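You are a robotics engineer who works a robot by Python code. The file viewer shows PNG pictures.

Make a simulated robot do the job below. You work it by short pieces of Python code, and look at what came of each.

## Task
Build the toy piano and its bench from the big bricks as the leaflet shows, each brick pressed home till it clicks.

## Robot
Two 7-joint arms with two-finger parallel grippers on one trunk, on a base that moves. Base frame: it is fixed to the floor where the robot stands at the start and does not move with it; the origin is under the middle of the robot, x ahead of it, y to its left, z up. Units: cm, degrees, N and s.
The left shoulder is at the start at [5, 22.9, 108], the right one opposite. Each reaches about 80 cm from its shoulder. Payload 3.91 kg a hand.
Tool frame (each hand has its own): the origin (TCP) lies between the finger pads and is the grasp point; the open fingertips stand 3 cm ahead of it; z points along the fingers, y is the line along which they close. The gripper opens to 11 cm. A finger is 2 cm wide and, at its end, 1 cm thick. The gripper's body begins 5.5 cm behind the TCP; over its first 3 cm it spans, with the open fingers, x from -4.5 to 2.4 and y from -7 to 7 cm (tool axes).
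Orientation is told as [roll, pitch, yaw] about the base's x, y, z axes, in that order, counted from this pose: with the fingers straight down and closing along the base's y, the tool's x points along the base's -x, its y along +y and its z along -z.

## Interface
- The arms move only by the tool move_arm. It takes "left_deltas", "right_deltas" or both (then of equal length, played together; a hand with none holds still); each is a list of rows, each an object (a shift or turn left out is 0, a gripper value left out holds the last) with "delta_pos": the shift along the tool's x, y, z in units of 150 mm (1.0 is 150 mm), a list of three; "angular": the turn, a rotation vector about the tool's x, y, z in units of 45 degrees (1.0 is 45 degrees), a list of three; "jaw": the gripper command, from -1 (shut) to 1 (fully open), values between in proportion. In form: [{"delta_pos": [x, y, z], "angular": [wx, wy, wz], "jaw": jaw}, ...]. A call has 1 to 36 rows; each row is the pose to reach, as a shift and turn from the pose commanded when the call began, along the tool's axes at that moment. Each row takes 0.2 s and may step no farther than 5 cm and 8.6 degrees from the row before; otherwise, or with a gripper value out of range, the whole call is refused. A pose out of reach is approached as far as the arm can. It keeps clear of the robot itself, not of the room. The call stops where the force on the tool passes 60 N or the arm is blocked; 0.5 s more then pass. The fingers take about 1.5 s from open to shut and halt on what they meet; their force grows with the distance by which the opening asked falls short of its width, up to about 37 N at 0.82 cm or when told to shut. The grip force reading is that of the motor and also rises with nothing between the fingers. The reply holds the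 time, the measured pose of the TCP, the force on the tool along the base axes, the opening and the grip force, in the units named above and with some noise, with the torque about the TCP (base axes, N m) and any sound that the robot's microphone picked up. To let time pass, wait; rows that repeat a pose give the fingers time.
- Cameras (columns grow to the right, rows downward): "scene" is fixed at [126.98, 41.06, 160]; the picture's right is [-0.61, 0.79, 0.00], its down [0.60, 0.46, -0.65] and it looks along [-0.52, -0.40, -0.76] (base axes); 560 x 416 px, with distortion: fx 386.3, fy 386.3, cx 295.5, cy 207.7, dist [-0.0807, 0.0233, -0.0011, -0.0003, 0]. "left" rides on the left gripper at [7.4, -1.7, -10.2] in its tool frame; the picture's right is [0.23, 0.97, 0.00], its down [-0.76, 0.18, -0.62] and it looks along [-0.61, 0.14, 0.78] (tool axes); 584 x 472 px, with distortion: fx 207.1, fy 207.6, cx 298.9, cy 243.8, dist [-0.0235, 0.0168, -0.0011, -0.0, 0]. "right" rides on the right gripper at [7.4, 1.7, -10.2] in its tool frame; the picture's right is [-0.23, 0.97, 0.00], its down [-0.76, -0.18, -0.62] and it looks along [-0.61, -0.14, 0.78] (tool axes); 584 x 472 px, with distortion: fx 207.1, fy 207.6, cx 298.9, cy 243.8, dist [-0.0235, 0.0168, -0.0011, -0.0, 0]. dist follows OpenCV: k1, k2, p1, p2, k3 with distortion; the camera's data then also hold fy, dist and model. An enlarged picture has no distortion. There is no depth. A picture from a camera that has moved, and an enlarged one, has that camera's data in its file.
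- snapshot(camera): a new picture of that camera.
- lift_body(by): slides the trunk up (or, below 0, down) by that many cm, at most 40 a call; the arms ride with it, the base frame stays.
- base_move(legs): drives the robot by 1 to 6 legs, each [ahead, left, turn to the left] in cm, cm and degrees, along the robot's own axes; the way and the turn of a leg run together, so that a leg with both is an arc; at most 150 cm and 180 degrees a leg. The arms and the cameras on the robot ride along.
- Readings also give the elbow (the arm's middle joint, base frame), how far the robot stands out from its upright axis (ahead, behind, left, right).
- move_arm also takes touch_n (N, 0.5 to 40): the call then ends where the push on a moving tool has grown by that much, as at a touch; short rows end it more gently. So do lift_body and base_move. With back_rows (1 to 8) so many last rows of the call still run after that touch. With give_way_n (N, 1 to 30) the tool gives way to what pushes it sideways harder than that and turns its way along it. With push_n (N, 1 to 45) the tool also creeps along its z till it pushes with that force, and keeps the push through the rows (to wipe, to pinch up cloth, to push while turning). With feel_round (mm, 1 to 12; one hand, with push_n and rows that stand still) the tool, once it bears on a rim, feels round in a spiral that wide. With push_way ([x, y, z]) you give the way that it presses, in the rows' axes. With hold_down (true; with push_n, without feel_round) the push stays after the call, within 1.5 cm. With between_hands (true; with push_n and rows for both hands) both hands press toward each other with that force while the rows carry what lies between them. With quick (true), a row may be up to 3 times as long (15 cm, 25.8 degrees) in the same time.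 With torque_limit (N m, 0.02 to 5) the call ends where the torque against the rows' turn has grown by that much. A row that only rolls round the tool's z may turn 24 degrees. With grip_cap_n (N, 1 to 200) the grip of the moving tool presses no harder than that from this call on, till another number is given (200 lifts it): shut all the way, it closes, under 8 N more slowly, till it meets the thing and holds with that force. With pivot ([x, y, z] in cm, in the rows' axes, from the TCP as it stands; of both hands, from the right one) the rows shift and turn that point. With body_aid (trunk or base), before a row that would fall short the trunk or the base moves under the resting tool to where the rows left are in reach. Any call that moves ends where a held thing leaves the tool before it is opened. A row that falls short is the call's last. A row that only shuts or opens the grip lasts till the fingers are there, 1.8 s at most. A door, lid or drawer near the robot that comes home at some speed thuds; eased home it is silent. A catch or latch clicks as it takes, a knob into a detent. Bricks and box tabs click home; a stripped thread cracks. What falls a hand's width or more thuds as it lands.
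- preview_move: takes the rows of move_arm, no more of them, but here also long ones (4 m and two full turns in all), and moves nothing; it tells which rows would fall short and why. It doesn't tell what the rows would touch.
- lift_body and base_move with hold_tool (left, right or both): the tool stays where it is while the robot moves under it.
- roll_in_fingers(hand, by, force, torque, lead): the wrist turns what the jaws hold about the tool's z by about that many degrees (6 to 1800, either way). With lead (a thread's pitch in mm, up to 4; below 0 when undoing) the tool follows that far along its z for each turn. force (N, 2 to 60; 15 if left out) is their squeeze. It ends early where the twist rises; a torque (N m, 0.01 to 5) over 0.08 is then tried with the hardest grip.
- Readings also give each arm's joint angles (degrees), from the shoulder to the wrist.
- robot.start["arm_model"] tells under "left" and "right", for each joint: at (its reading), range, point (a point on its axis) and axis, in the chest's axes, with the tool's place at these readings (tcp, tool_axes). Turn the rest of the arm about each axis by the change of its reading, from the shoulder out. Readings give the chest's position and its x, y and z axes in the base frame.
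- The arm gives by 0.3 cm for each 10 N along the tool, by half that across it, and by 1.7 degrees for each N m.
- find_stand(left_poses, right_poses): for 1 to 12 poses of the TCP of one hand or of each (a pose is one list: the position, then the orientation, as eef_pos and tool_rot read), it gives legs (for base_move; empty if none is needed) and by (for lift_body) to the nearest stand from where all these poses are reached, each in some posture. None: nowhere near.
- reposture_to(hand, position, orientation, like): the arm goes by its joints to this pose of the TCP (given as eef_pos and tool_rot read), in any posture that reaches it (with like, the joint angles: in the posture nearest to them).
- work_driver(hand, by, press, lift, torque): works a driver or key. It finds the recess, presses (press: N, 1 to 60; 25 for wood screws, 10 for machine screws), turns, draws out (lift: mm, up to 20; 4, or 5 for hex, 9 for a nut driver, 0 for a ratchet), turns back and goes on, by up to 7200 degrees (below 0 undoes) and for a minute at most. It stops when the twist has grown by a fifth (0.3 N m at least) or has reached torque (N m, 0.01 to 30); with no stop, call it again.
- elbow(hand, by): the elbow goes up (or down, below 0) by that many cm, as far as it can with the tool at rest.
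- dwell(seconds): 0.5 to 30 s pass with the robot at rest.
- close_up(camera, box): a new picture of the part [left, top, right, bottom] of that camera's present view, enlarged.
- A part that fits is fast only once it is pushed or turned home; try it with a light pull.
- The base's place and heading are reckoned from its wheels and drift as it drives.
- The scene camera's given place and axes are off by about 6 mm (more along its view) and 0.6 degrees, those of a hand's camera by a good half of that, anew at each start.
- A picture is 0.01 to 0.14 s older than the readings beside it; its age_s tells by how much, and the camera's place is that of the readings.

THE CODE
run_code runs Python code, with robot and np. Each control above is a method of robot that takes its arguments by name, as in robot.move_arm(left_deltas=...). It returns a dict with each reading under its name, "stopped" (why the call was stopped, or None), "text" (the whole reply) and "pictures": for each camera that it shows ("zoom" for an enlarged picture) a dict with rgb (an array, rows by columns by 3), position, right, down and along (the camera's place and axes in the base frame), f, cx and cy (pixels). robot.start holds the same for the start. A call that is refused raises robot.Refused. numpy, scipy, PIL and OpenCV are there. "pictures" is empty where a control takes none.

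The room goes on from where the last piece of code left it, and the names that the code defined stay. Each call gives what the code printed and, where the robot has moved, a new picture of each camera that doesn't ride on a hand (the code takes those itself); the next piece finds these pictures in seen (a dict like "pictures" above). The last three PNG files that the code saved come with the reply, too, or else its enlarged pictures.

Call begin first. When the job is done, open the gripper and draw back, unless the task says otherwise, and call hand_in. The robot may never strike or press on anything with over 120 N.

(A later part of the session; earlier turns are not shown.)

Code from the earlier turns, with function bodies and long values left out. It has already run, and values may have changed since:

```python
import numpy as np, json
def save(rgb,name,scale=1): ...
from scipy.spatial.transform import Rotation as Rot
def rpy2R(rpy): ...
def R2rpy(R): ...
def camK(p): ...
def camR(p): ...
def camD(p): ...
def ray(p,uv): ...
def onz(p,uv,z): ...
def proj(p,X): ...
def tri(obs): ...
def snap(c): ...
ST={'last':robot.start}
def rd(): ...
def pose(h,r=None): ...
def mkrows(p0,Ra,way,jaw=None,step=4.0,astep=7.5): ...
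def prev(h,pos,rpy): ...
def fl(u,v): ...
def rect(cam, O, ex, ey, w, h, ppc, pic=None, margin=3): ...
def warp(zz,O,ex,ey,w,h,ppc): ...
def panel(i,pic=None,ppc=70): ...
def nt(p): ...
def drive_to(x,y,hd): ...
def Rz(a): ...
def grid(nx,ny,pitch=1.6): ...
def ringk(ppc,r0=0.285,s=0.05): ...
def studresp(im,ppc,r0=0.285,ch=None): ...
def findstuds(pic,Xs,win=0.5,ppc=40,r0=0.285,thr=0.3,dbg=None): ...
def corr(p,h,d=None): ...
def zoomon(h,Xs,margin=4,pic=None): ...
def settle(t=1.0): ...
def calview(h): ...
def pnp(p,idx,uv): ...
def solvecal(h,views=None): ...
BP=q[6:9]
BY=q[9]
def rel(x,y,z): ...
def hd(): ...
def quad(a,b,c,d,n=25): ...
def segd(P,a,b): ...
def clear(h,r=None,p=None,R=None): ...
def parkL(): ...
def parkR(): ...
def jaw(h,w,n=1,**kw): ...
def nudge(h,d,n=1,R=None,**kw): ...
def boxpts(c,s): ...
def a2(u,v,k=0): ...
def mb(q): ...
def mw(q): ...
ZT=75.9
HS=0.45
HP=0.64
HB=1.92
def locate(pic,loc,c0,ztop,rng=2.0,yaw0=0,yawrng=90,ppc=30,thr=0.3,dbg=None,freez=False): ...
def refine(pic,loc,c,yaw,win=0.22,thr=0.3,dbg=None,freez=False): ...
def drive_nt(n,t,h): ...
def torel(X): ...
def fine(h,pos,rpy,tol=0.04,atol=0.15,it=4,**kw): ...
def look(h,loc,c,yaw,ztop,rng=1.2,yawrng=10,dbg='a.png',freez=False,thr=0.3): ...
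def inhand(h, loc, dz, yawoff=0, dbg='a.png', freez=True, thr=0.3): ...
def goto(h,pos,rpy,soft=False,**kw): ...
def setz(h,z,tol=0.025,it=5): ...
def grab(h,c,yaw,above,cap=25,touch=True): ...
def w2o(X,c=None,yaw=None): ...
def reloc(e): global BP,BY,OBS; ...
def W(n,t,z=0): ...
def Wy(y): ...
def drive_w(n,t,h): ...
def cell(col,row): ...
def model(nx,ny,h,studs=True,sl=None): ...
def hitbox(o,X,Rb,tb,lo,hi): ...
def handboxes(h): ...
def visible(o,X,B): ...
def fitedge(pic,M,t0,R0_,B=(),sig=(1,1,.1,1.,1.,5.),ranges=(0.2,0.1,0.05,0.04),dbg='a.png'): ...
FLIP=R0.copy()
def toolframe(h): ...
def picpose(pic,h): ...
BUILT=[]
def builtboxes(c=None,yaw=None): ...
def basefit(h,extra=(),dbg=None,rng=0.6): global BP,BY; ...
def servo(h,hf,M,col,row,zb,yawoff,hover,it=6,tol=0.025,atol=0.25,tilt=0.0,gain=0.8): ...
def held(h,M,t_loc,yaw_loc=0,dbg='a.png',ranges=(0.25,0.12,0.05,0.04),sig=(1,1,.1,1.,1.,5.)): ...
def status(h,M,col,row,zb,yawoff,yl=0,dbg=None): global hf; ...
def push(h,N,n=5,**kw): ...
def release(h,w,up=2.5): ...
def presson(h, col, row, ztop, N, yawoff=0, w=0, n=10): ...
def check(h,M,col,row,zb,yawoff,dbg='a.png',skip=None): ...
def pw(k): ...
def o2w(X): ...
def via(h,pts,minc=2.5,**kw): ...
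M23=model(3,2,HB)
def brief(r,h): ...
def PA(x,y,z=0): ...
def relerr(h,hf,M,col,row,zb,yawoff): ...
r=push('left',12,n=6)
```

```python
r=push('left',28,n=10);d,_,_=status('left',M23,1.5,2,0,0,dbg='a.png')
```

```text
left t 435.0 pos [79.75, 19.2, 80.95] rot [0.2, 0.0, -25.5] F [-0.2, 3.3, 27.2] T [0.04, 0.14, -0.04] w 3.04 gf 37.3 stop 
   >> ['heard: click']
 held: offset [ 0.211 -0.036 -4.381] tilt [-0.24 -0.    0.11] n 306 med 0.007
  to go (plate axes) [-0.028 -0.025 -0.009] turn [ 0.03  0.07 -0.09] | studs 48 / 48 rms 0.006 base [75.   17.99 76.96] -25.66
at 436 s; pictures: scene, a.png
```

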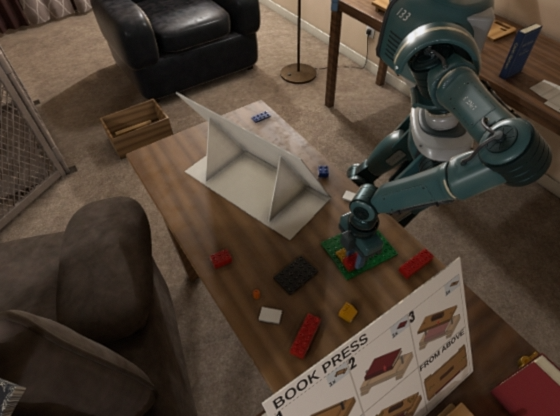

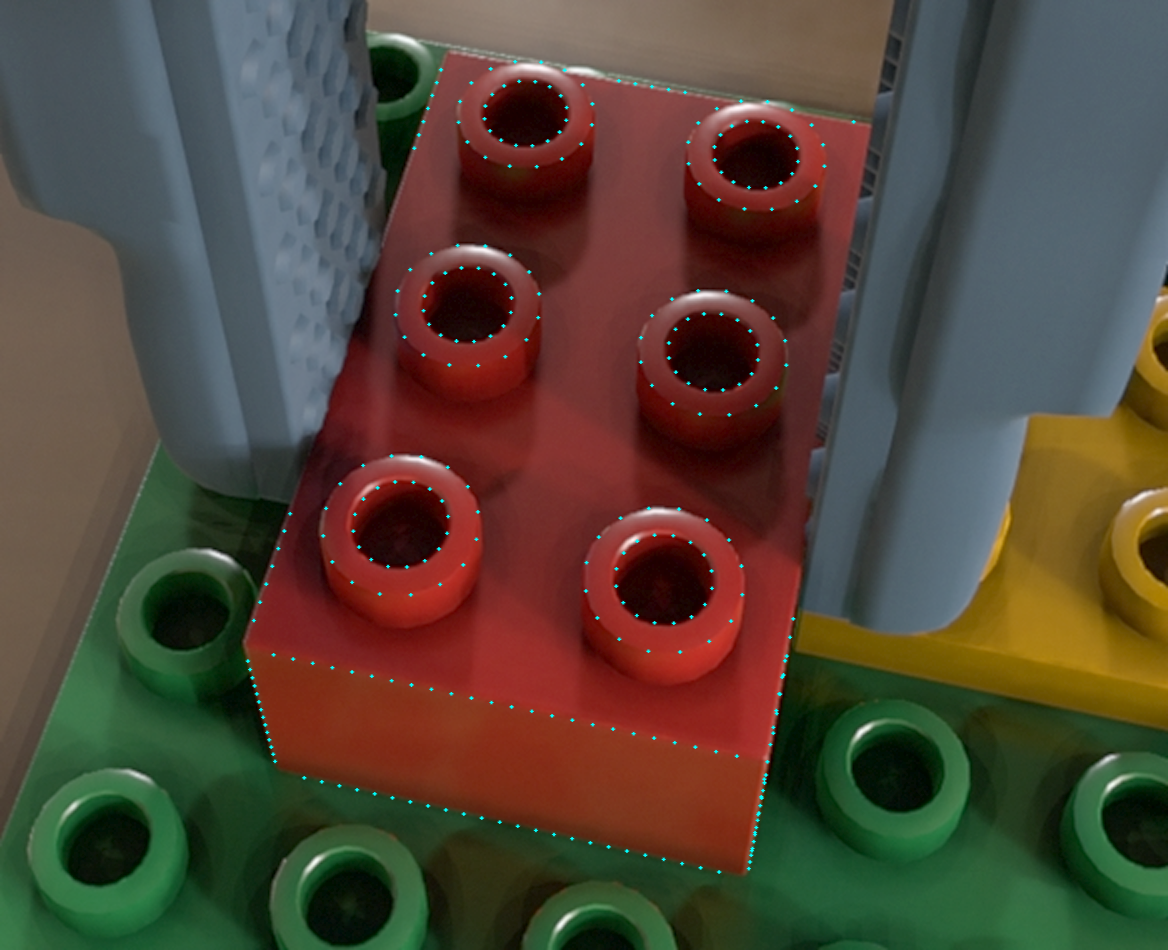

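```python
release('left',4.9,up=4)
BUILT.append(('legL',1,2,1,3,0,HB,True))
settle();e=basefit('left');reloc(e)
c,y=pw('r3a')
via('left',[(W(70,43,90),-25),(W(82,43,92),-15),(W(92,33,91),-20),([c[0],c[1],88],y)])
settle();e=look('left',grid(3,2),c,y,ZT+HB+HS,freez=True,dbg=None);print(e);c=e['c'];y=e['yaw']
via('left',[([c[0],c[1],83],y)],step=2);settle()
e=look('left',grid(3,2),c,y,ZT+HB+HS,freez=True,dbg=None);print(e)
ab=grab('left',e['c'],e['yaw'],1.2,cap=200,touch=False)
nudge('left',[0,0,5],n=4);settle()
hf=held('left',M23,[0.1,0,-3.15-ab])
```

```text
left t 437.2 pos [79.78, 19.2, 80.94] rot [0.1, 0.1, -25.5] F [0.3, -0.9, 1.1] T [0.01, -0.02, -0.01] w 4.92 gf 0.0 stop 
left t 438.4 pos [79.83, 19.24, 84.67] rot [0.1, 0.1, -25.5] F [-0.2, -0.5, -0.1] T [-0.01, 0.0, -0.03] w 4.92 gf 0.1 stop 
[82.8 17.1 90. ] -25 {'piano': ('body', 7.4), 'book': ('fore', 12.3)} elbow [73.3, 41.49, 123.85] j [  59  118  -88  128  -94   61 -132]
[94.2 13.3 92. ] -15 {'piano': ('cam', 10.7), 'book': ('upper', 11.3)} elbow [78.24, 37.02, 120.09] j [  60  104  -78  101  -86   71 -135]
[100.5   0.6  91. ] -20 {'piano': ('cam', 9.8), 'book': ('upper', 10.6)} elbow [83.01, 25.38, 114.33] j [  63   77  -70   74  -94   82 -141]
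[98.6 -9.4 88. ] -26 {'piano': ('fore', 8.1), 'book': ('upper', 17.0)} elbow [83.91, 15.57, 112.01] j [  71   60  -79   61  -96   81 -143]
{'c': array([98.741, -8.841, 78.282]), 'yaw': np.float64(-26.787593635431165), 'n': 6, 'rms': 0.007, 'score': 0.73}
[98.7 -8.8 83. ] -27 {'piano': ('fore', 6.8), 'book': ('upper', 15.8)} elbow [83.49, 16.33, 110.14] j [  66   59  -80   59  -96   75 -145]
{'c': array([98.741, -8.833, 78.263]), 'yaw': np.float64(-26.73257969067584), 'n': 6, 'rms': 0.009, 'score': 0.69}
left t 452.2 pos [98.76, -8.82, 80.25] rot [-0.5, -0.2, -26.6] F [0.3, 0.2, 0.0] T [0.01, -0.03, 0.01] w 4.92 gf 0.0 stop 
left t 453.6 pos [98.76, -8.83, 80.25] rot [-0.5, -0.2, -26.6] F [0.2, -0.3, 0.0] T [-0.01, -0.01, 0.02] w 3.04 gf 36.8 stop 
 held: offset [ 0.079 -0.018 -4.325] tilt [ 0.17 -0.47  0.19] n 313 med 0.0066
at 456 s; pictures: scene, a.png
```

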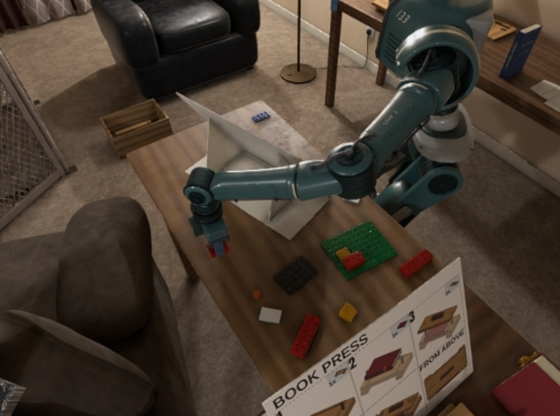

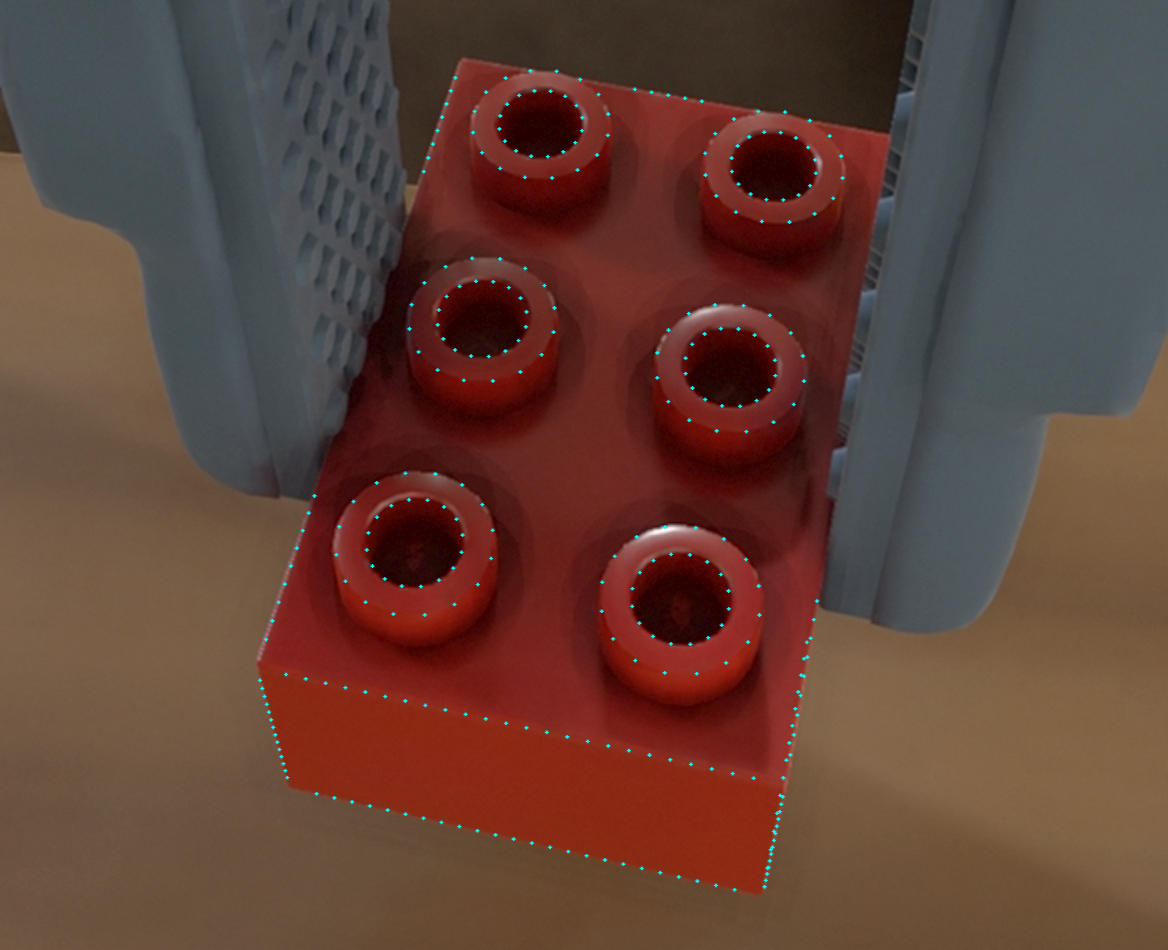

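```python
BIAS={'left':np.array([-0.025,-0.022,0]),'right':np.array([-0.03,-0.03,0])}
def centre(h,M,col,row,zb,yo,yl=0,tol=0.055,it=5):
    for i in range(it+1):
        d,rv,off=status(h,M,col,row,zb,yo,yl);d=d-Rz(BY+yo-yl)@BIAS[h]
        if (np.hypot(*d[:2])<tol and abs(rv[2])<0.5) or i==it: return d
        g=0.85 if i==0 else 0.55
        nudge(h,[d[0]*g,d[1]*g,0],R=[0,0,rv[2]*g*(abs(rv[2])>0.25)])
def seat(h,M,col,row,zb,yo,yl=0,N=28,N1=12):
    d=centre(h,M,col,row,zb,yo,yl)
    r=push(h,N1,n=6);ck='click' in r['text'];d,rv,_=status(h,M,col,row,zb,yo,yl)
    if d[2]<-0.36: print('NOT ENTERED');return False
    r=push(h,N,n=10);ck|='click' in r['text'];d,rv,_=status(h,M,col,row,zb,yo,yl,dbg='a.png')
    print('click' if ck else 'no click');return ck
tg=BP+Rz(BY)@cell(5.5,2)
via('left',[(W(90,34,90),-20),(W(80,41,89),-22),([tg[0],tg[1],87.5],BY),([tg[0],tg[1],84],BY)])
settle();hf=held('left',M23,hf['tl'],dbg=None)
print(servo('left',hf,M23,5.5+0.07,2,0,0,hover=HP+0.2,tol=0.05,atol=0.5,gain=0.6));print(clear('left'))
r=nudge('left',[0,0,-1.0],n=12,touch_n=3);brief(r,'left')
d,_,_=status('left',M23,5.5,2,0,0,dbg='a.png')
if d[2]>-0.52: seat('left',M23,5.5,2,0,0)
```

```text
[98.9  2.2 90. ] -20 {'piano': ('cam', 8.4), 'book': ('upper', 9.5)} elbow [83.22, 27.23, 114.69] j [  66   81  -77   81  -92   80 -138]
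[91.7 12.  89. ] -22 {'piano': ('cam', 9.5), 'book': ('upper', 11.0)} elbow [78.59, 36.45, 119.74] j [  58  103  -81  106  -90   67 -135]
[77.2 13.3 87.5] -26 {'piano': ('body', 2.8), 'book': ('fore', 12.8)} elbow [76.49, 38.83, 122.65] j [  52  111  -87  136 -105   58 -114]
[77.2 13.3 84. ] -26 {'piano': ('body', 2.9), 'book': ('fore', 11.4)} elbow [78.16, 37.2, 121.11] j [  49  105  -90  133 -112   55 -109]
 held: offset [ 0.042 -0.035 -4.287] tilt [0.02 0.04 0.23] n 316 med 0.0068
  to go (plate axes) [-0.144 -0.104 -3.161] turn [-0.53 -0.25 -0.58] | studs 48 / 48 rms 0.006 base [74.9  17.99 77.01] -25.73
  to go (plate axes) [ 0.008 -0.043 -0.909] turn [ 0.11  0.01 -0.1 ] | studs 44 / 45 rms 0.008 base [74.93 18.05 76.97] -25.61
True
{'piano': ('body', 3.3), 'book': ('fore', 10.7)}
left t 466.6 pos [76.88, 13.27, 81.19] rot [-0.2, -0.1, -25.8] F [0.0, -0.5, -0.3] T [0.0, -0.01, 0.01] w 3.04 gf 37.2 stop stopped in row 8 (left hand): the force on the tool changed by as much
 held: offset [ 0.034 -0.034 -4.271] tilt [0.06 0.04 0.22] n 310 med 0.0065
  to go (plate axes) [ 0.061  0.176 -0.426] turn [ 0.11 -0.09 -0.11] | studs 44 / 46 rms 0.008 base [74.88 18.07 77.02] -25.74
 held: offset [ 0.034 -0.034 -4.273] tilt [0.05 0.06 0.23] n 310 med 0.0066
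  to go (plate axes) [ 0.057  0.181 -0.424] turn [ 0.12 -0.1  -0.11] | studs 44 / 45 rms 0.008 base [74.88 18.07 77.02] -25.72
 held: offset [ 0.032 -0.035 -4.269] tilt [0.02 0.02 0.21] n 311 med 0.0067
  to go (plate axes) [-0.033 -0.005 -0.452] turn [ 0.22  0.05 -0.09] | studs 42 / 43 rms 0.006 base [74.91 18.04 76.9 ] -25.69
left t 470.0 pos [77.08, 13.44, 81.23] rot [-0.1, -0.4, -25.8] F [1.4, 0.4, 10.9] T [-0.01, -0.06, 0.01] w 3.04 gf 37.3 stop 
 held: offset [ 0.035 -0.032 -4.273] tilt [0.1  0.05 0.25] n 313 med 0.0065
  to go (plate axes) [-0.021 -0.033 -0.304] turn [ 0.09  0.33 -0.12] | studs 42 / 43 rms 0.007 base [74.93 17.95 76.91] -25.77
left t 472.7 pos [77.1, 13.37, 80.89] rot [-0.1, -0.4, -25.8] F [2.2, 1.9, 25.6] T [0.06, 0.05, -0.03] w 3.04 gf 37.2 stop 
   >> ['heard: click']
 held: offset [ 0.036 -0.034 -4.272] tilt [0.02 0.12 0.22] n 311 med 0.0066
  to go (plate axes) [-0.025 -0.031 -0.012] turn [ 0.19  0.24 -0.13] | studs 42 / 43 rms 0.007 base [74.92 17.88 76.95] -25.73
click
at 473 s; pictures: scene, a.png
```

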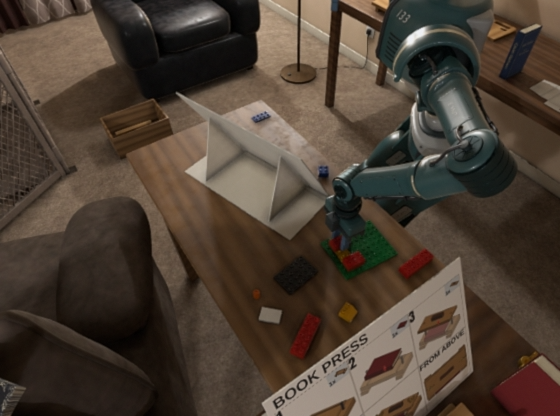

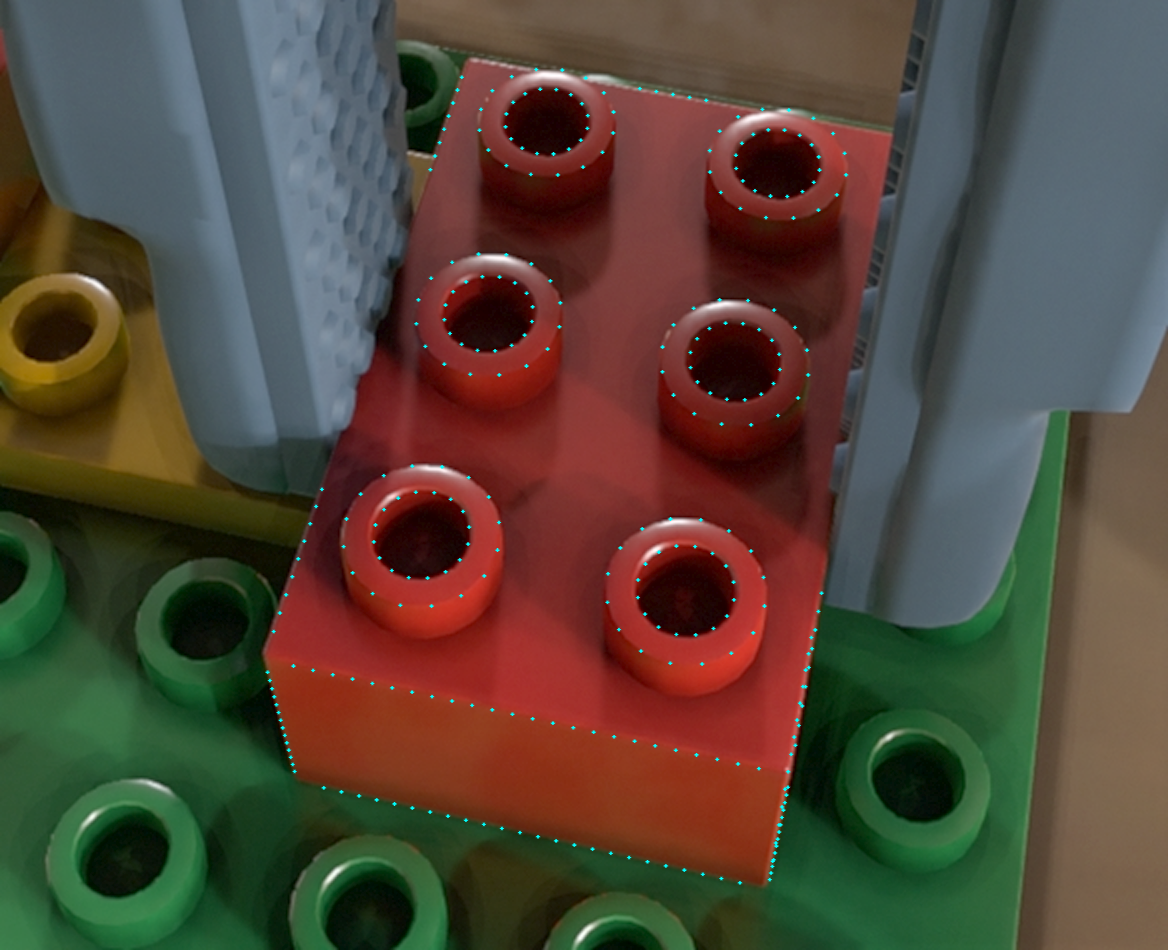

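```python
release('left',4.9,up=4)
BUILT.append(('legR',5,6,1,3,0,HB,True))
via('left',[(W(68,42,90),BY)]);settle();e=basefit('left');reloc(e)
save(ST['zz']['rgb'][::-1,::-1],'b.png',1.5)
c,y=pw('black');print(c,y)
jaw('left',11)
via('left',[(W(80,42,92),-10),(W(83,39,90),40),([c[0],c[1],87],y+90)])
settle();e=look('left',grid(6,4),c,y,ZT+HP+HS,freez=True,rng=0.75);print(e)
save(snap('left')['rgb'][::-1,::-1],'l.png',1.5)
```

```text
left t 474.9 pos [77.09, 13.39, 80.94] rot [-0.1, -0.4, -25.8] F [-1.1, -0.5, -0.4] T [0.01, -0.01, 0.01] w 4.95 gf 0.1 stop 
left t 476.1 pos [77.1, 13.43, 84.43] rot [0.1, 0.1, -26.3] F [-0.3, 0.8, 0.6] T [-0.01, -0.01, -0.01] w 4.95 gf 0.0 stop 
[80.6 16.8 90. ] -26 {'piano': ('body', 6.5), 'book': ('fore', 13.5)} elbow [73.35, 40.91, 125.98] j [  51  120  -83  132  -94   57 -129]
[90.946  8.62   0.   ] -11.483812887336406
[92.1 13.  92. ] -10 {'piano': ('cam', 9.0), 'book': ('fore', 12.6)} elbow [77.6, 37.56, 121.53] j [  52  106  -72  106  -85   69 -127]
[94.   9.2 90. ] 40 {'piano': ('cam', 6.5), 'book': ('upper', 10.4)} elbow [80.21, 34.03, 118.91] j [ 49  98 -68 100 -88  71 -74]
[90.9  8.6 87. ] 79 {'piano': ('fore', 8.5), 'book': ('upper', 10.1)} elbow [80.54, 34.19, 118.72] j [ 45  97 -70 105 -91  65 -30]
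{'c': array([90.837,  9.061, 77.068]), 'yaw': np.float64(-11.447797221967402), 'n': 24, 'rms': 0.007, 'score': 0.55}
at 485 s; pictures: scene, b.png, a.png, l.png
```

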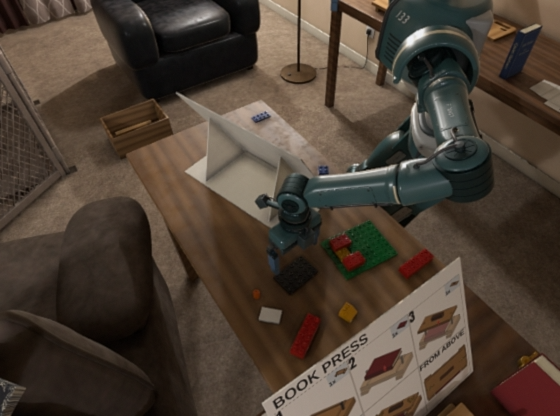

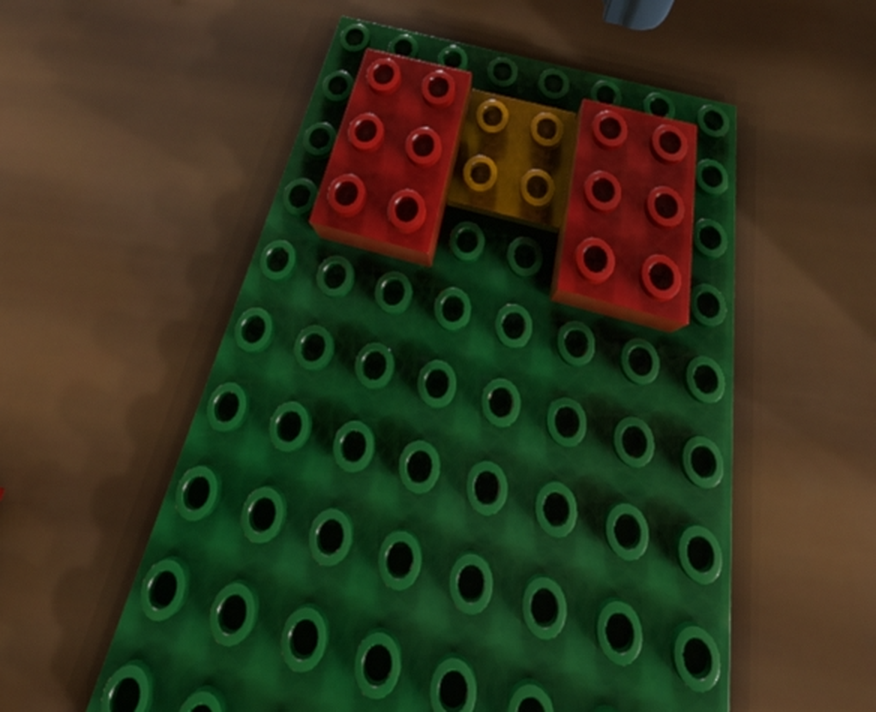

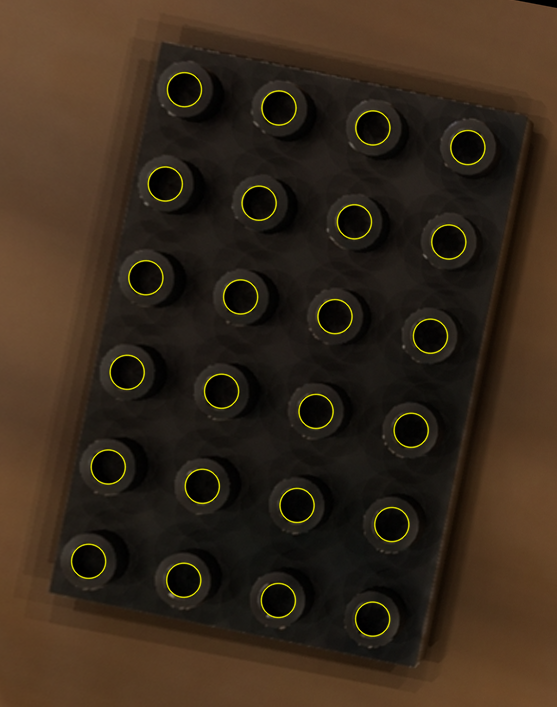

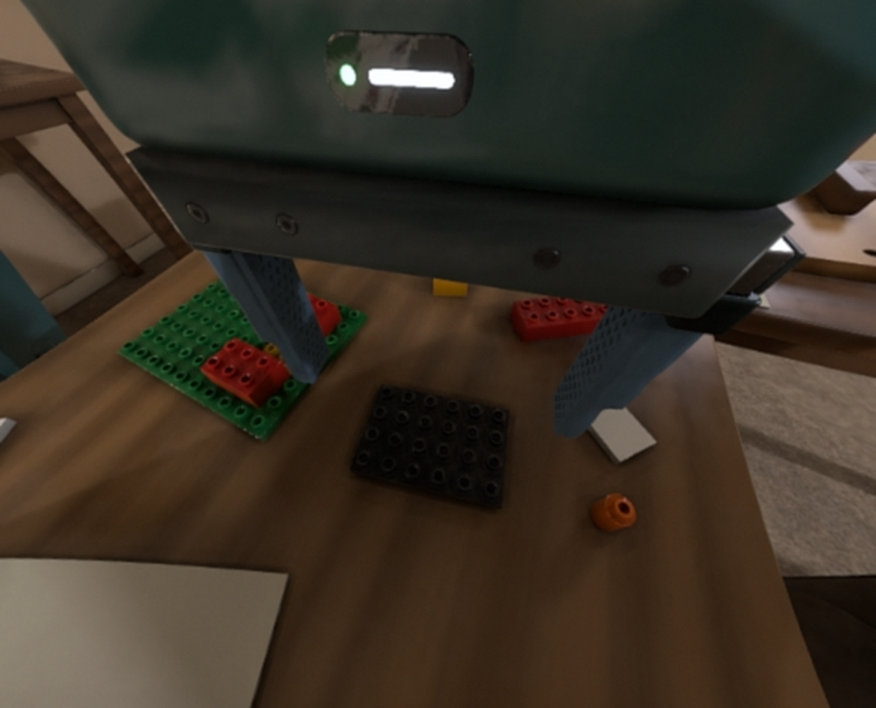

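```python
M46=model(4,6,HP)
c=e['c'];y=e['yaw'];fw=Rz(y+90)@np.array([0.7,0,0])
via('left',[([c[0]+fw[0],c[1]+fw[1],82.5],y+90)],step=2);settle()
e=look('left',grid(6,4),c,y,ZT+HP+HS,freez=True,dbg=None,rng=0.6);print(e)
ab=grab('left',e['c']+fw,e['yaw']+90,0.12,cap=200,touch=True);print(ab)
nudge('left',[0,0,5],n=5);settle()
hf=held('left',M46,[-0.7,0,-3.1-ab])
```

```text
[91.   9.7 82.5] 79 {'piano': ('fore', 8.7), 'book': ('upper', 9.4)} elbow [80.92, 33.18, 117.73] j [ 42  94 -73 102 -94  59 -30]
{'c': array([90.885,  9.103, 77.095]), 'yaw': np.float64(-11.447281078034793), 'n': 24, 'rms': 0.008, 'score': 0.56}
touch at 78.95 F [0.1, 0.7, 0.6] stopped True
left t 497.0 pos [91.05, 10.02, 79.08] rot [-0.3, 0.0, 78.2] F [-0.1, 0.1, 0.1] T [0.01, -0.01, -0.04] w 10.97 gf 0.0 stop 
left t 498.7 pos [91.05, 10.02, 79.09] rot [-0.3, 0.0, 78.2] F [0.2, 0.0, -0.2] T [0.02, 0.0, 0.02] w 9.45 gf 36.8 stop 
0.14000000000000057
 held: offset [-0.763 -0.03  -3.242] tilt [ 0.33 -0.08  0.22] n 1013 med 0.0052
at 501 s; pictures: scene, a.png
```

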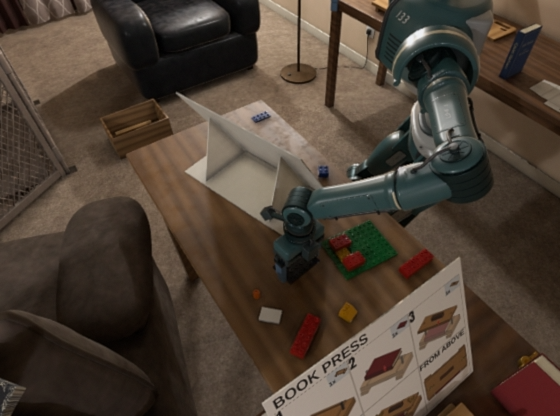

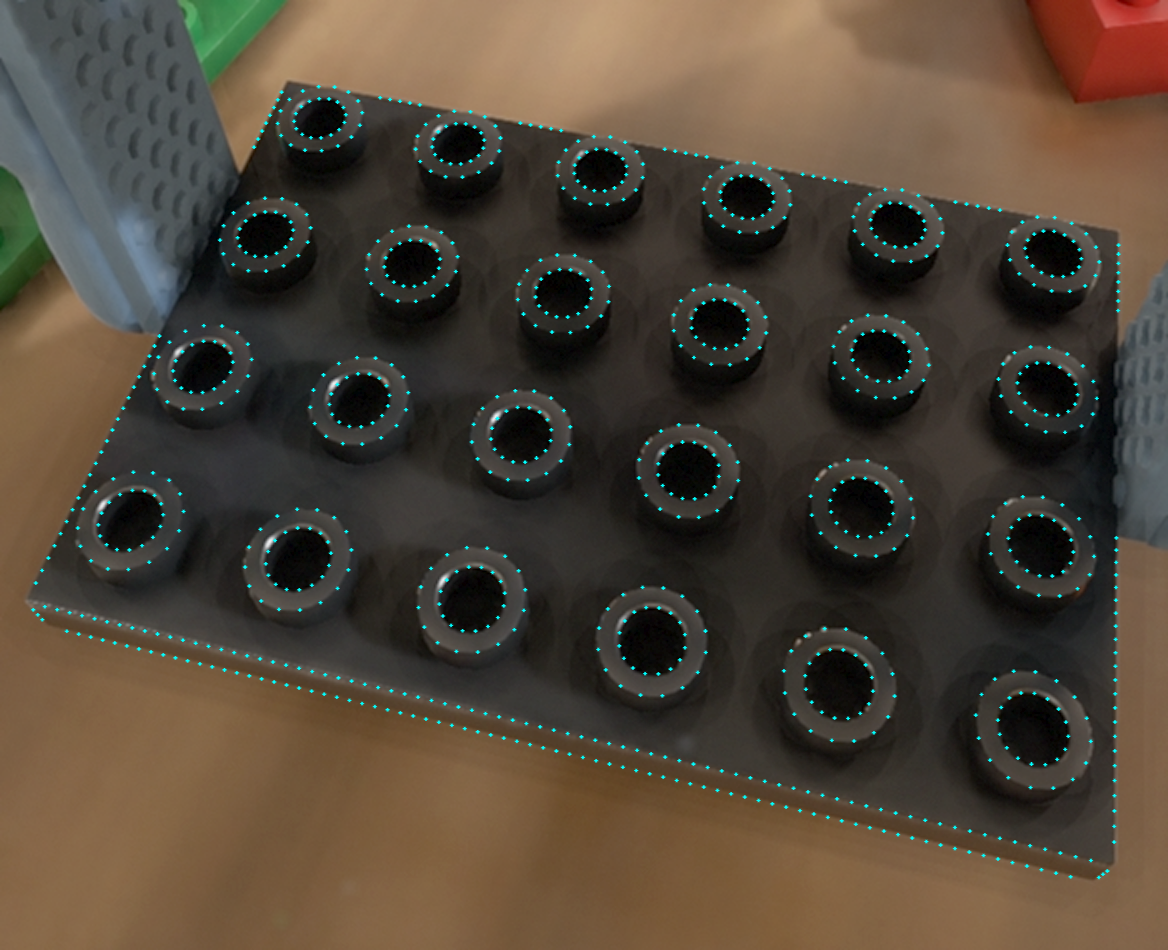

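```python
tg=BP+Rz(BY)@cell(3.5,2.06)
via('left',[(W(83,41,89),60),(W(82,42,89),-20),([tg[0],tg[1],88],BY),([tg[0],tg[1],84.5],BY)])
settle();hf=held('left',M46,hf['tl'],dbg=None)
print(servo('left',hf,M46,3.5,2.5,HB,0,hover=HS+0.2,tol=0.07,atol=0.4,gain=0.6));print(clear('left'))
r=nudge('left',[0,0,-0.7],n=10,touch_n=3);brief(r,'left')
d,_,_=status('left',M46,3.5,2.5,HB,0,dbg='a.png')
if d[2]>-0.52: seat('left',M46,3.5,2.5,HB,0,N=36,N1=14)
```

```text
[94.6 11.1 89. ] 60 {'piano': ('cam', 10.0), 'book': ('upper', 10.8)} elbow [80.24, 34.7, 119.57] j [ 44  99 -66  98 -86  68 -58]
[94.  12.3 89. ] -20 {'piano': ('cam', 10.6), 'book': ('fore', 11.7)} elbow [79.38, 35.79, 120.72] j [  42  102  -68  101  -85   65 -138]
[78.6 16.2 88. ] -26 {'piano': ('body', 5.7), 'book': ('fore', 13.7)} elbow [75.16, 39.29, 126.38] j [  41  117  -81  135 -102   51 -119]
[78.6 16.2 84.5] -26 {'piano': ('body', 6.0), 'book': ('fore', 12.1)} elbow [76.93, 37.42, 124.19] j [  39  111  -85  131 -108   47 -115]
 held: offset [-0.763 -0.031 -3.239] tilt [ 0.33 -0.03  0.23] n 1009 med 0.0051
  to go (plate axes) [-0.243  0.023 -2.76 ] turn [-0.51  0.09 -0.43] | studs 32 / 32 rms 0.005 base [74.9  17.85 76.96] -25.76
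  to go (plate axes) [ 0.02  -0.044 -0.662] turn [-0.49  0.06  0.08] | studs 31 / 31 rms 0.006 base [74.92 17.96 77.02] -25.74
True
{'piano': ('body', 6.4), 'book': ('fore', 11.2)}
left t 512.7 pos [78.45, 16.17, 82.08] rot [0.2, 0.0, -26.1] F [0.1, 0.6, 0.5] T [-0.05, 0.0, -0.05] w 9.45 gf 37.2 stop stopped in row 7 (left hand): the force on the tool changed by as much
 held: offset [-0.766 -0.03  -3.233] tilt [0.34 0.01 0.23] n 1012 med 0.005
  to go (plate axes) [-0.028 -0.04  -0.354] turn [-0.57  0.09 -0.09] | studs 30 / 31 rms 0.006 base [74.86 17.93 77.03] -25.76
 held: offset [-0.766 -0.03  -3.234] tilt [0.34 0.01 0.24] n 1012 med 0.0051
  to go (plate axes) [-0.03  -0.04  -0.354] turn [-0.58  0.08 -0.1 ] | studs 30 / 30 rms 0.006 base [74.86 17.93 77.03] -25.76
left t 515.1 pos [78.41, 16.12, 82.03] rot [0.1, -0.1, -26.1] F [0.3, 2.8, 13.2] T [-0.17, 0.11, -0.01] w 9.45 gf 37.0 stop 
 held: offset [-0.765 -0.03  -3.233] tilt [0.33 0.01 0.24] n 1016 med 0.005
  to go (plate axes) [-0.032 -0.039 -0.291] turn [-0.38  0.13 -0.08] | studs 30 / 31 rms 0.006 base [74.77 17.98 77.08] -25.89
left t 517.9 pos [78.25, 16.21, 81.66] rot [0.4, -0.4, -25.9] F [-0.5, 3.6, 35.4] T [0.06, -0.01, 0.02] w 9.45 gf 37.1 stop 
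   >> ['heard: click']
 held: offset [-0.777 -0.036 -3.152] tilt [-0.34  0.53  0.18] n 1008 med 0.0052
  to go (plate axes) [-0.028 -0.038  0.002] turn [-0.1   0.05 -0.09] | studs 29 / 29 rms 0.007 base [74.87 17.89 76.83] -25.93
click
at 518 s; pictures: scene, a.png
```

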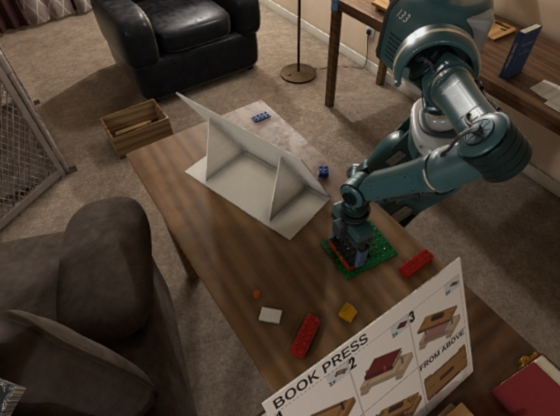

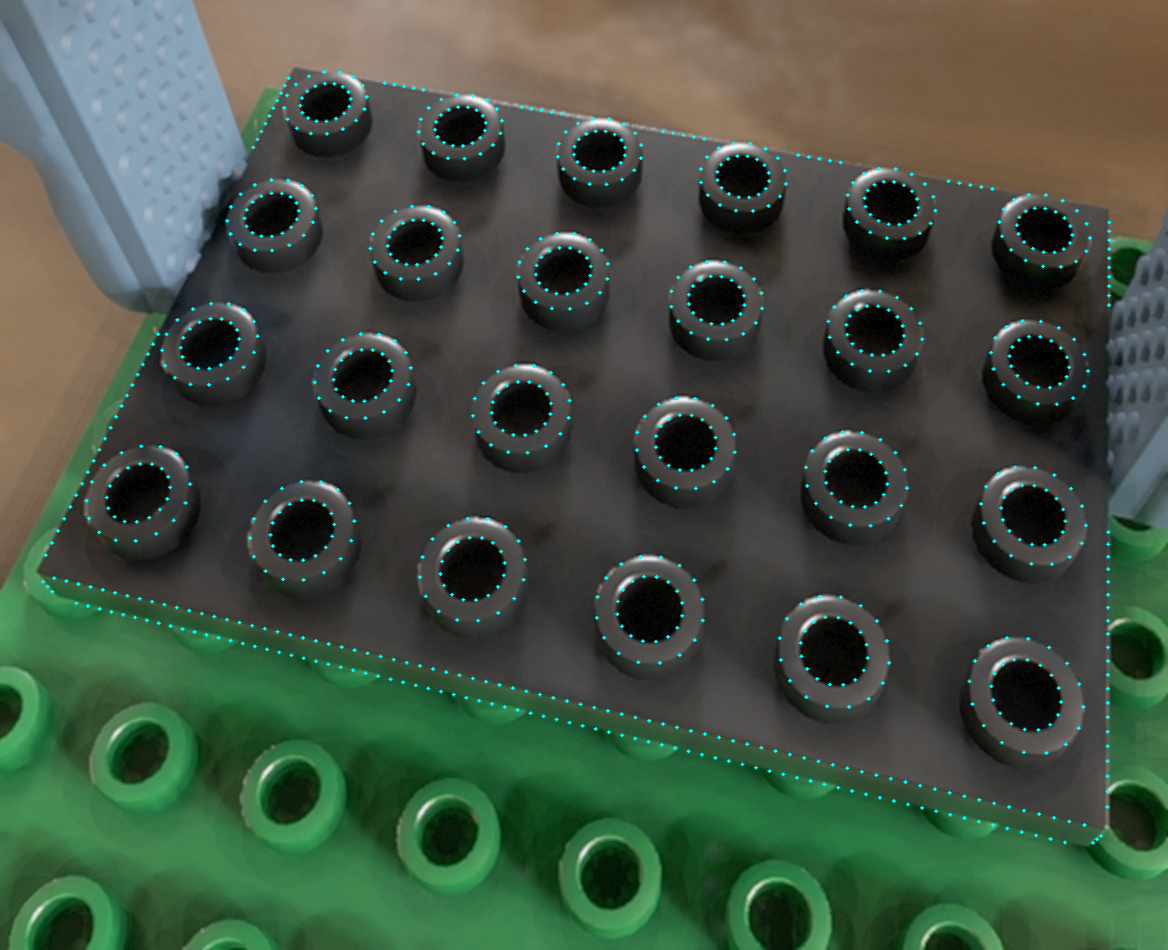

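```python
release('left',11,up=2.5)
BUILT.append(('black',1,6,1,4,HB,HP,True))
def liftoff(h,up=2.0):
    F=ST['last'][h+'_contact_force'][2];nudge(h,[0,0,max(0,F)*0.03+0.2],n=3);r=nudge(h,[0,0,up],n=3);return r
r=presson('left',1.5,2.5,HB+HP+HS,32,n=9);liftoff('left',1.5)
r=presson('left',5.5,2.5,HB+HP+HS,32,n=9);print(clear('left'));liftoff('left',2)
tg=BP+Rz(BY)@cell(3.5,2);via('left',[([tg[0],tg[1],86],BY)]);jaw('left',11,grip_cap_n=200)
check('left',M46,3.5,2.5,HB,0,skip='black')
```

```text
left t 520.0 pos [78.25, 16.2, 81.66] rot [0.6, -0.5, -25.9] F [-0.6, 0.7, -0.2] T [0.0, -0.03, 0.01] w 10.97 gf 0.1 stop 
left t 521.0 pos [78.47, 16.19, 83.77] rot [-0.1, -0.3, -26.0] F [0.3, 0.0, 0.3] T [0.0, -0.02, 0.0] w 10.97 gf 0.0 stop 
 touch at 82.6 expected 82.7 True
left t 535.1 pos [79.04, 19.32, 82.59] rot [0.1, 0.0, -25.5] F [0.1, 3.6, 30.7] T [0.02, 0.15, -0.02] w 0.0 gf 29.2 stop 
 touch at 82.51 expected 82.7 True
left t 545.8 pos [76.08, 13.49, 82.5] rot [0.0, -0.2, -26.0] F [0.7, 3.9, 34.0] T [0.25, 0.03, 0.02] w 0.0 gf 28.6 stop 
{'piano': ('body', 3.1), 'book': ('fore', 11.8)}
[78.4 16.2 86. ] -26 {'piano': ('body', 5.8), 'book': ('fore', 13.3)} elbow [76.41, 37.54, 126.19] j [  35  114  -80  134 -106   46 -116]
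 seat error (plate axes) [0.021 0.038 0.011] tilt [0.11 0.13 0.1 ] n 1099 0.0054
at 551 s; pictures: scene, a.png
```

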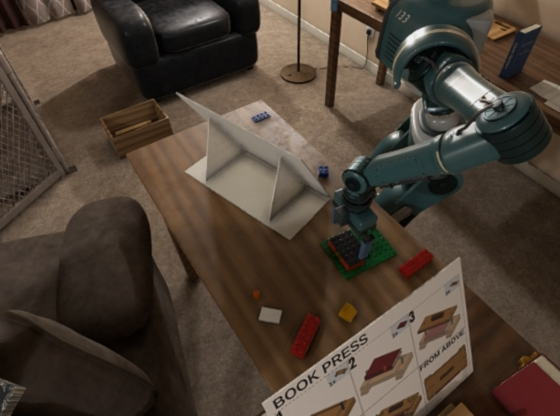

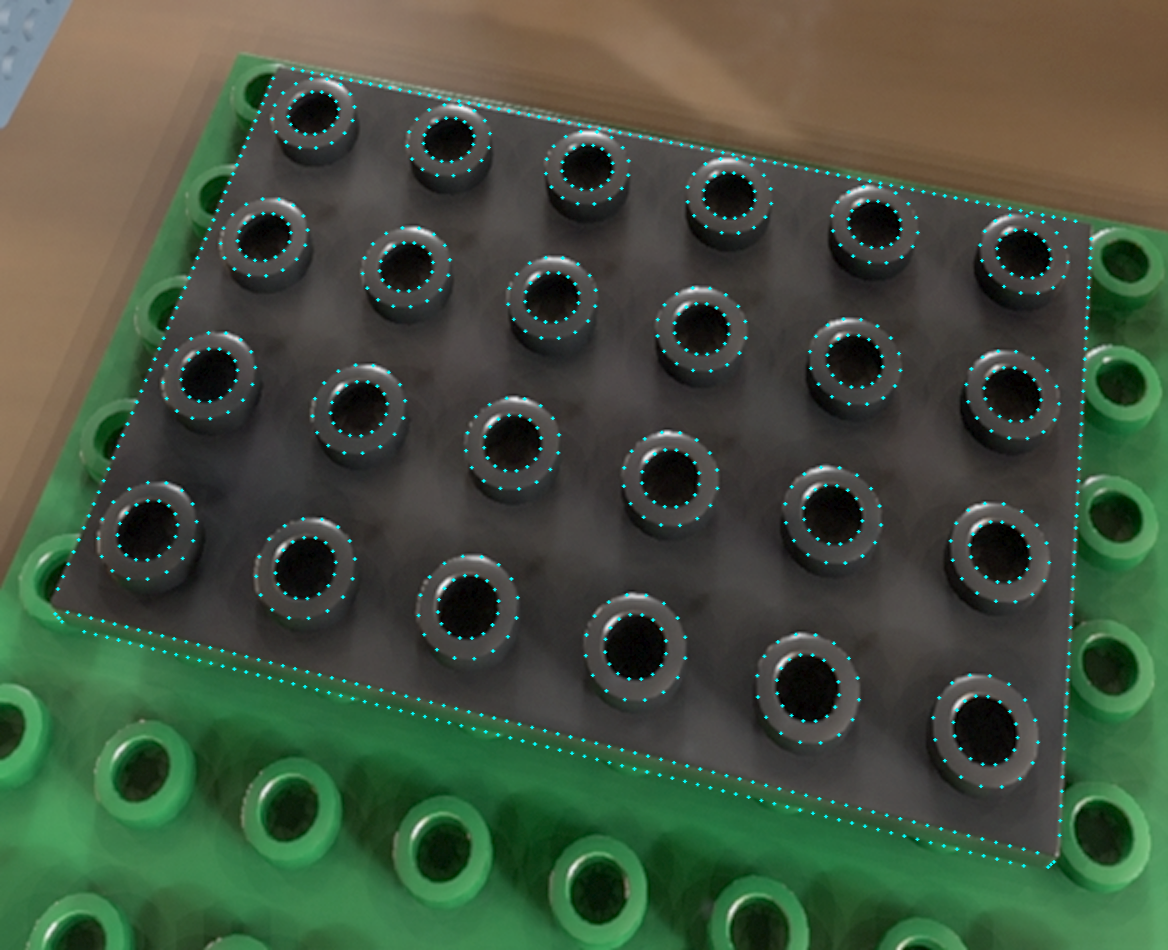

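```python
reloc(dict(c=BP,yaw=BY))
M26=model(2,6,HB)
c,y=pw('r6b');print(c,y)
via('left',[(W(70,42,92),BY),(W(82,44,92),-10),(W(85,46,91),60),([c[0],c[1],88],y+90)])
settle();e=look('left',grid(6,2),c,y,ZT+HB+HS,freez=True,rng=0.75);print(e)
save(snap('left')['rgb'][::-1,::-1],'l.png',1.5)
```

```text
[102.421  19.603   0.   ] 10.099371962581618
[82.4 16.1 92. ] -26 {'piano': ('body', 5.9), 'book': ('body', 13.5)} elbow [73.94, 39.05, 128.19] j [  40  120  -72  129  -88   55 -131]
[94.4 14.1 92. ] -10 {'piano': ('cam', 11.2), 'book': ('body', 11.0)} elbow [78.37, 36.24, 123.25] j [  39  107  -64  101  -80   65 -132]
[97.9 15.  91. ] 60 {'piano': ('cam', 14.1), 'book': ('fore', 12.3)} elbow [79.34, 35.08, 122.49] j [ 35 104 -61  92 -79  65 -68]
[102.4  19.6  88. ] 100 {'piano': ('body', 22.6), 'book': ('body', 5.9)} elbow [80.06, 34.43, 120.65] j [ 35 100 -67  77 -73  62 -42]
{'c': array([102.567,  20.137,  78.342]), 'yaw': np.float64(10.571323435039139), 'n': 12, 'rms': 0.002, 'score': 0.73}
at 558 s; pictures: scene, a.png, l.png
```

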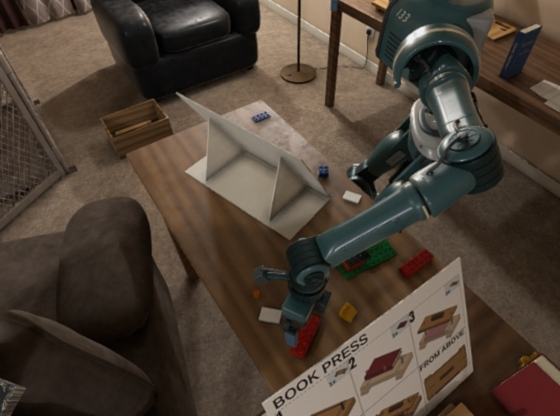

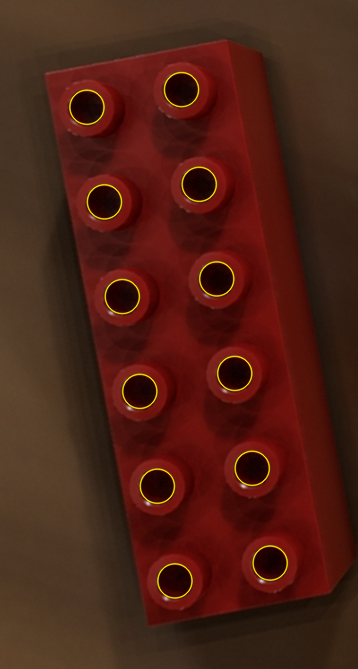

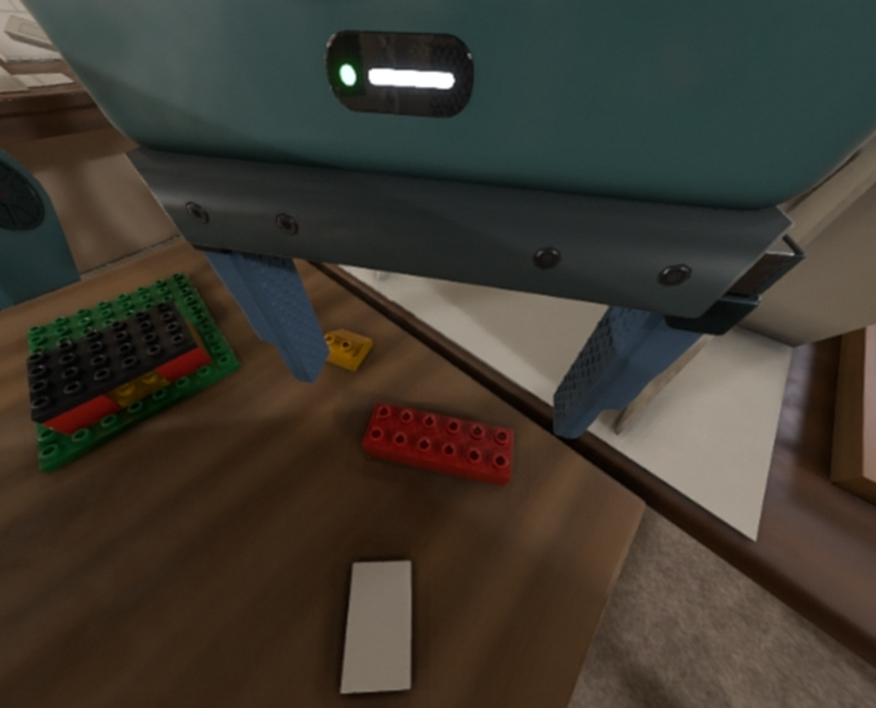

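```python
c=e['c'];y=e['yaw']
via('left',[([c[0],c[1],83.5],y+90)],step=2);settle()
e=look('left',grid(6,2),c,y,ZT+HB+HS,freez=True,dbg=None,rng=0.6);print(e)
ab=grab('left',e['c'],e['yaw']+90,0.45,cap=200,touch=False);print(ab,clear('left'))
nudge('left',[0,0,5],n=5);settle()
hf=held('left',M26,[0,0,-3.15-ab],dbg='b.png')
tg=BP+Rz(BY)@cell(3.5,1.5)
via('left',[(W(85,45,90),90),(W(82,42,90),-20),([tg[0],tg[1],89],BY),([tg[0],tg[1],85.5],BY)])
settle();hf=held('left',M26,hf['tl'],dbg=None)
print(servo('left',hf,M26,3.5,1.5,HB+HP,0,hover=HS+0.2,tol=0.07,atol=0.4,gain=0.6));print(clear('left'))
r=nudge('left',[0,0,-0.7],n=10,touch_n=3);brief(r,'left')
d,_,_=status('left',M26,3.5,1.5,HB+HP,0,dbg='a.png')
if d[2]>-0.52: seat('left',M26,3.5,1.5,HB+HP,0,N=36,N1=14)
```

```text
[102.6  20.1  83.5] 101 {'piano': ('f1', 21.9), 'book': ('body', 4.8)} elbow [80.52, 33.25, 118.59] j [ 32  96 -70  73 -72  56 -44]
{'c': array([102.688,  20.285,  78.21 ]), 'yaw': np.float64(10.432630880563583), 'n': 12, 'rms': 0.006, 'score': 0.71}
left t 569.3 pos [102.65, 20.33, 79.51] rot [0.3, 0.0, 100.7] F [0.7, -0.2, 0.2] T [-0.01, -0.02, -0.03] w 10.96 gf 0.0 stop 
left t 571.0 pos [102.75, 20.41, 79.64] rot [-0.2, -0.1, 100.4] F [-0.5, -1.0, 0.5] T [-0.04, -0.01, -0.05] w 9.44 gf 37.0 stop 
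0.6099999999999994 {'piano': ('f1', 21.7), 'book': ('f2', 3.6)}
 held: offset [-0.031 -0.034 -3.65 ] tilt [-0.18 -0.85  0.41] n 611 med 0.0051
[97.6 14.1 90. ] 90 {'piano': ('body', 15.7), 'book': ('fore', 12.0)} elbow [79.5, 34.61, 121.36] j [ 35 102 -61  92 -81  65 -36]
[93.8 12.2 90. ] -20 {'piano': ('cam', 10.6), 'book': ('fore', 12.8)} elbow [79.47, 35.21, 121.89] j [  35  104  -61  102  -83   64 -138]
[79.2 15.8 89. ] -26 {'piano': ('body', 5.3), 'book': ('fore', 14.8)} elbow [75.33, 37.98, 127.8] j [  35  118  -75  134  -97   48 -121]
[79.2 15.8 85.5] -26 {'piano': ('body', 5.8), 'book': ('fore', 13.0)} elbow [77.25, 37.11, 125.85] j [  32  112  -78  131 -105   46 -116]
 held: offset [-0.053 -0.035 -3.645] tilt [-0.21 -0.3   0.36] n 598 med 0.0053
  to go (plate axes) [ 0.162  0.051 -2.754] turn [ 0.    0.23 -0.28] | studs 29 / 29 rms 0.006 base [75.04 17.85 76.94] -25.9
  to go (plate axes) [ 0.049  0.038 -0.725] turn [0.04 0.27 0.22] | studs 28 / 28 rms 0.006 base [74.9  17.84 76.9 ] -25.74
True
{'piano': ('body', 6.0), 'book': ('fore', 12.2)}
left t 585.9 pos [79.3, 15.59, 83.22] rot [0.1, -0.1, -26.4] F [-0.2, -0.6, 1.0] T [0.02, 0.0, -0.02] w 9.44 gf 36.8 stop stopped in row 7 (left hand): the force on the tool changed by as much
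 held: offset [-0.057 -0.043 -3.633] tilt [-0.33 -0.41  0.3 ] n 598 med 0.005
  to go (plate axes) [-0.014  0.098 -0.413] turn [0.13 0.37 0.29] | studs 27 / 27 rms 0.006 base [74.91 17.75 76.97] -25.83
 held: offset [-0.058 -0.042 -3.633] tilt [-0.31 -0.41  0.31] n 599 med 0.0051
  to go (plate axes) [-0.011  0.093 -0.414] turn [0.11 0.36 0.26] | studs 28 / 28 rms 0.006 base [74.91 17.75 76.97] -25.85
 held: offset [-0.058 -0.041 -3.634] tilt [-0.3  -0.4   0.31] n 599 med 0.0051
  to go (plate axes) [-0.011  0.093 -0.413] turn [0.1  0.35 0.26] | studs 28 / 28 rms 0.006 base [74.91 17.75 76.97] -25.84
 held: offset [-0.055 -0.041 -3.634] tilt [-0.29 -0.43  0.31] n 600 med 0.0049
  to go (plate axes) [-0.004 -0.068 -0.417] turn [ 0.05  0.43 -0.21] | studs 27 / 27 rms 0.006 base [74.96 17.78 76.95] -25.82
left t 590.1 pos [79.35, 15.8, 83.05] rot [0.3, -0.2, -25.8] F [-1.1, 1.4, 12.6] T [-0.02, 0.04, -0.08] w 9.44 gf 37.3 stop 
 held: offset [-0.058 -0.041 -3.632] tilt [-0.32 -0.41  0.3 ] n 598 med 0.005
  to go (plate axes) [-0.053 -0.043 -0.309] turn [ 0.07  0.58 -0.03] | studs 27 / 28 rms 0.005 base [74.89 17.9  76.95] -25.61
left t 592.8 pos [79.34, 15.84, 82.82] rot [0.4, -0.2, -25.9] F [0.0, 3.3, 35.1] T [0.13, 0.19, 0.02] w 9.44 gf 36.5 stop 
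   >> ['heard: click']
 held: offset [-0.055 -0.038 -3.628] tilt [-0.33 -0.38  0.32] n 597 med 0.005
  to go (plate axes) [-0.057 -0.046 -0.   ] turn [ 0.1   0.58 -0.08] | studs 26 / 26 rms 0.006 base [74.9  17.83 76.91] -25.68
click
at 593 s; pictures: scene, b.png, a.png
```

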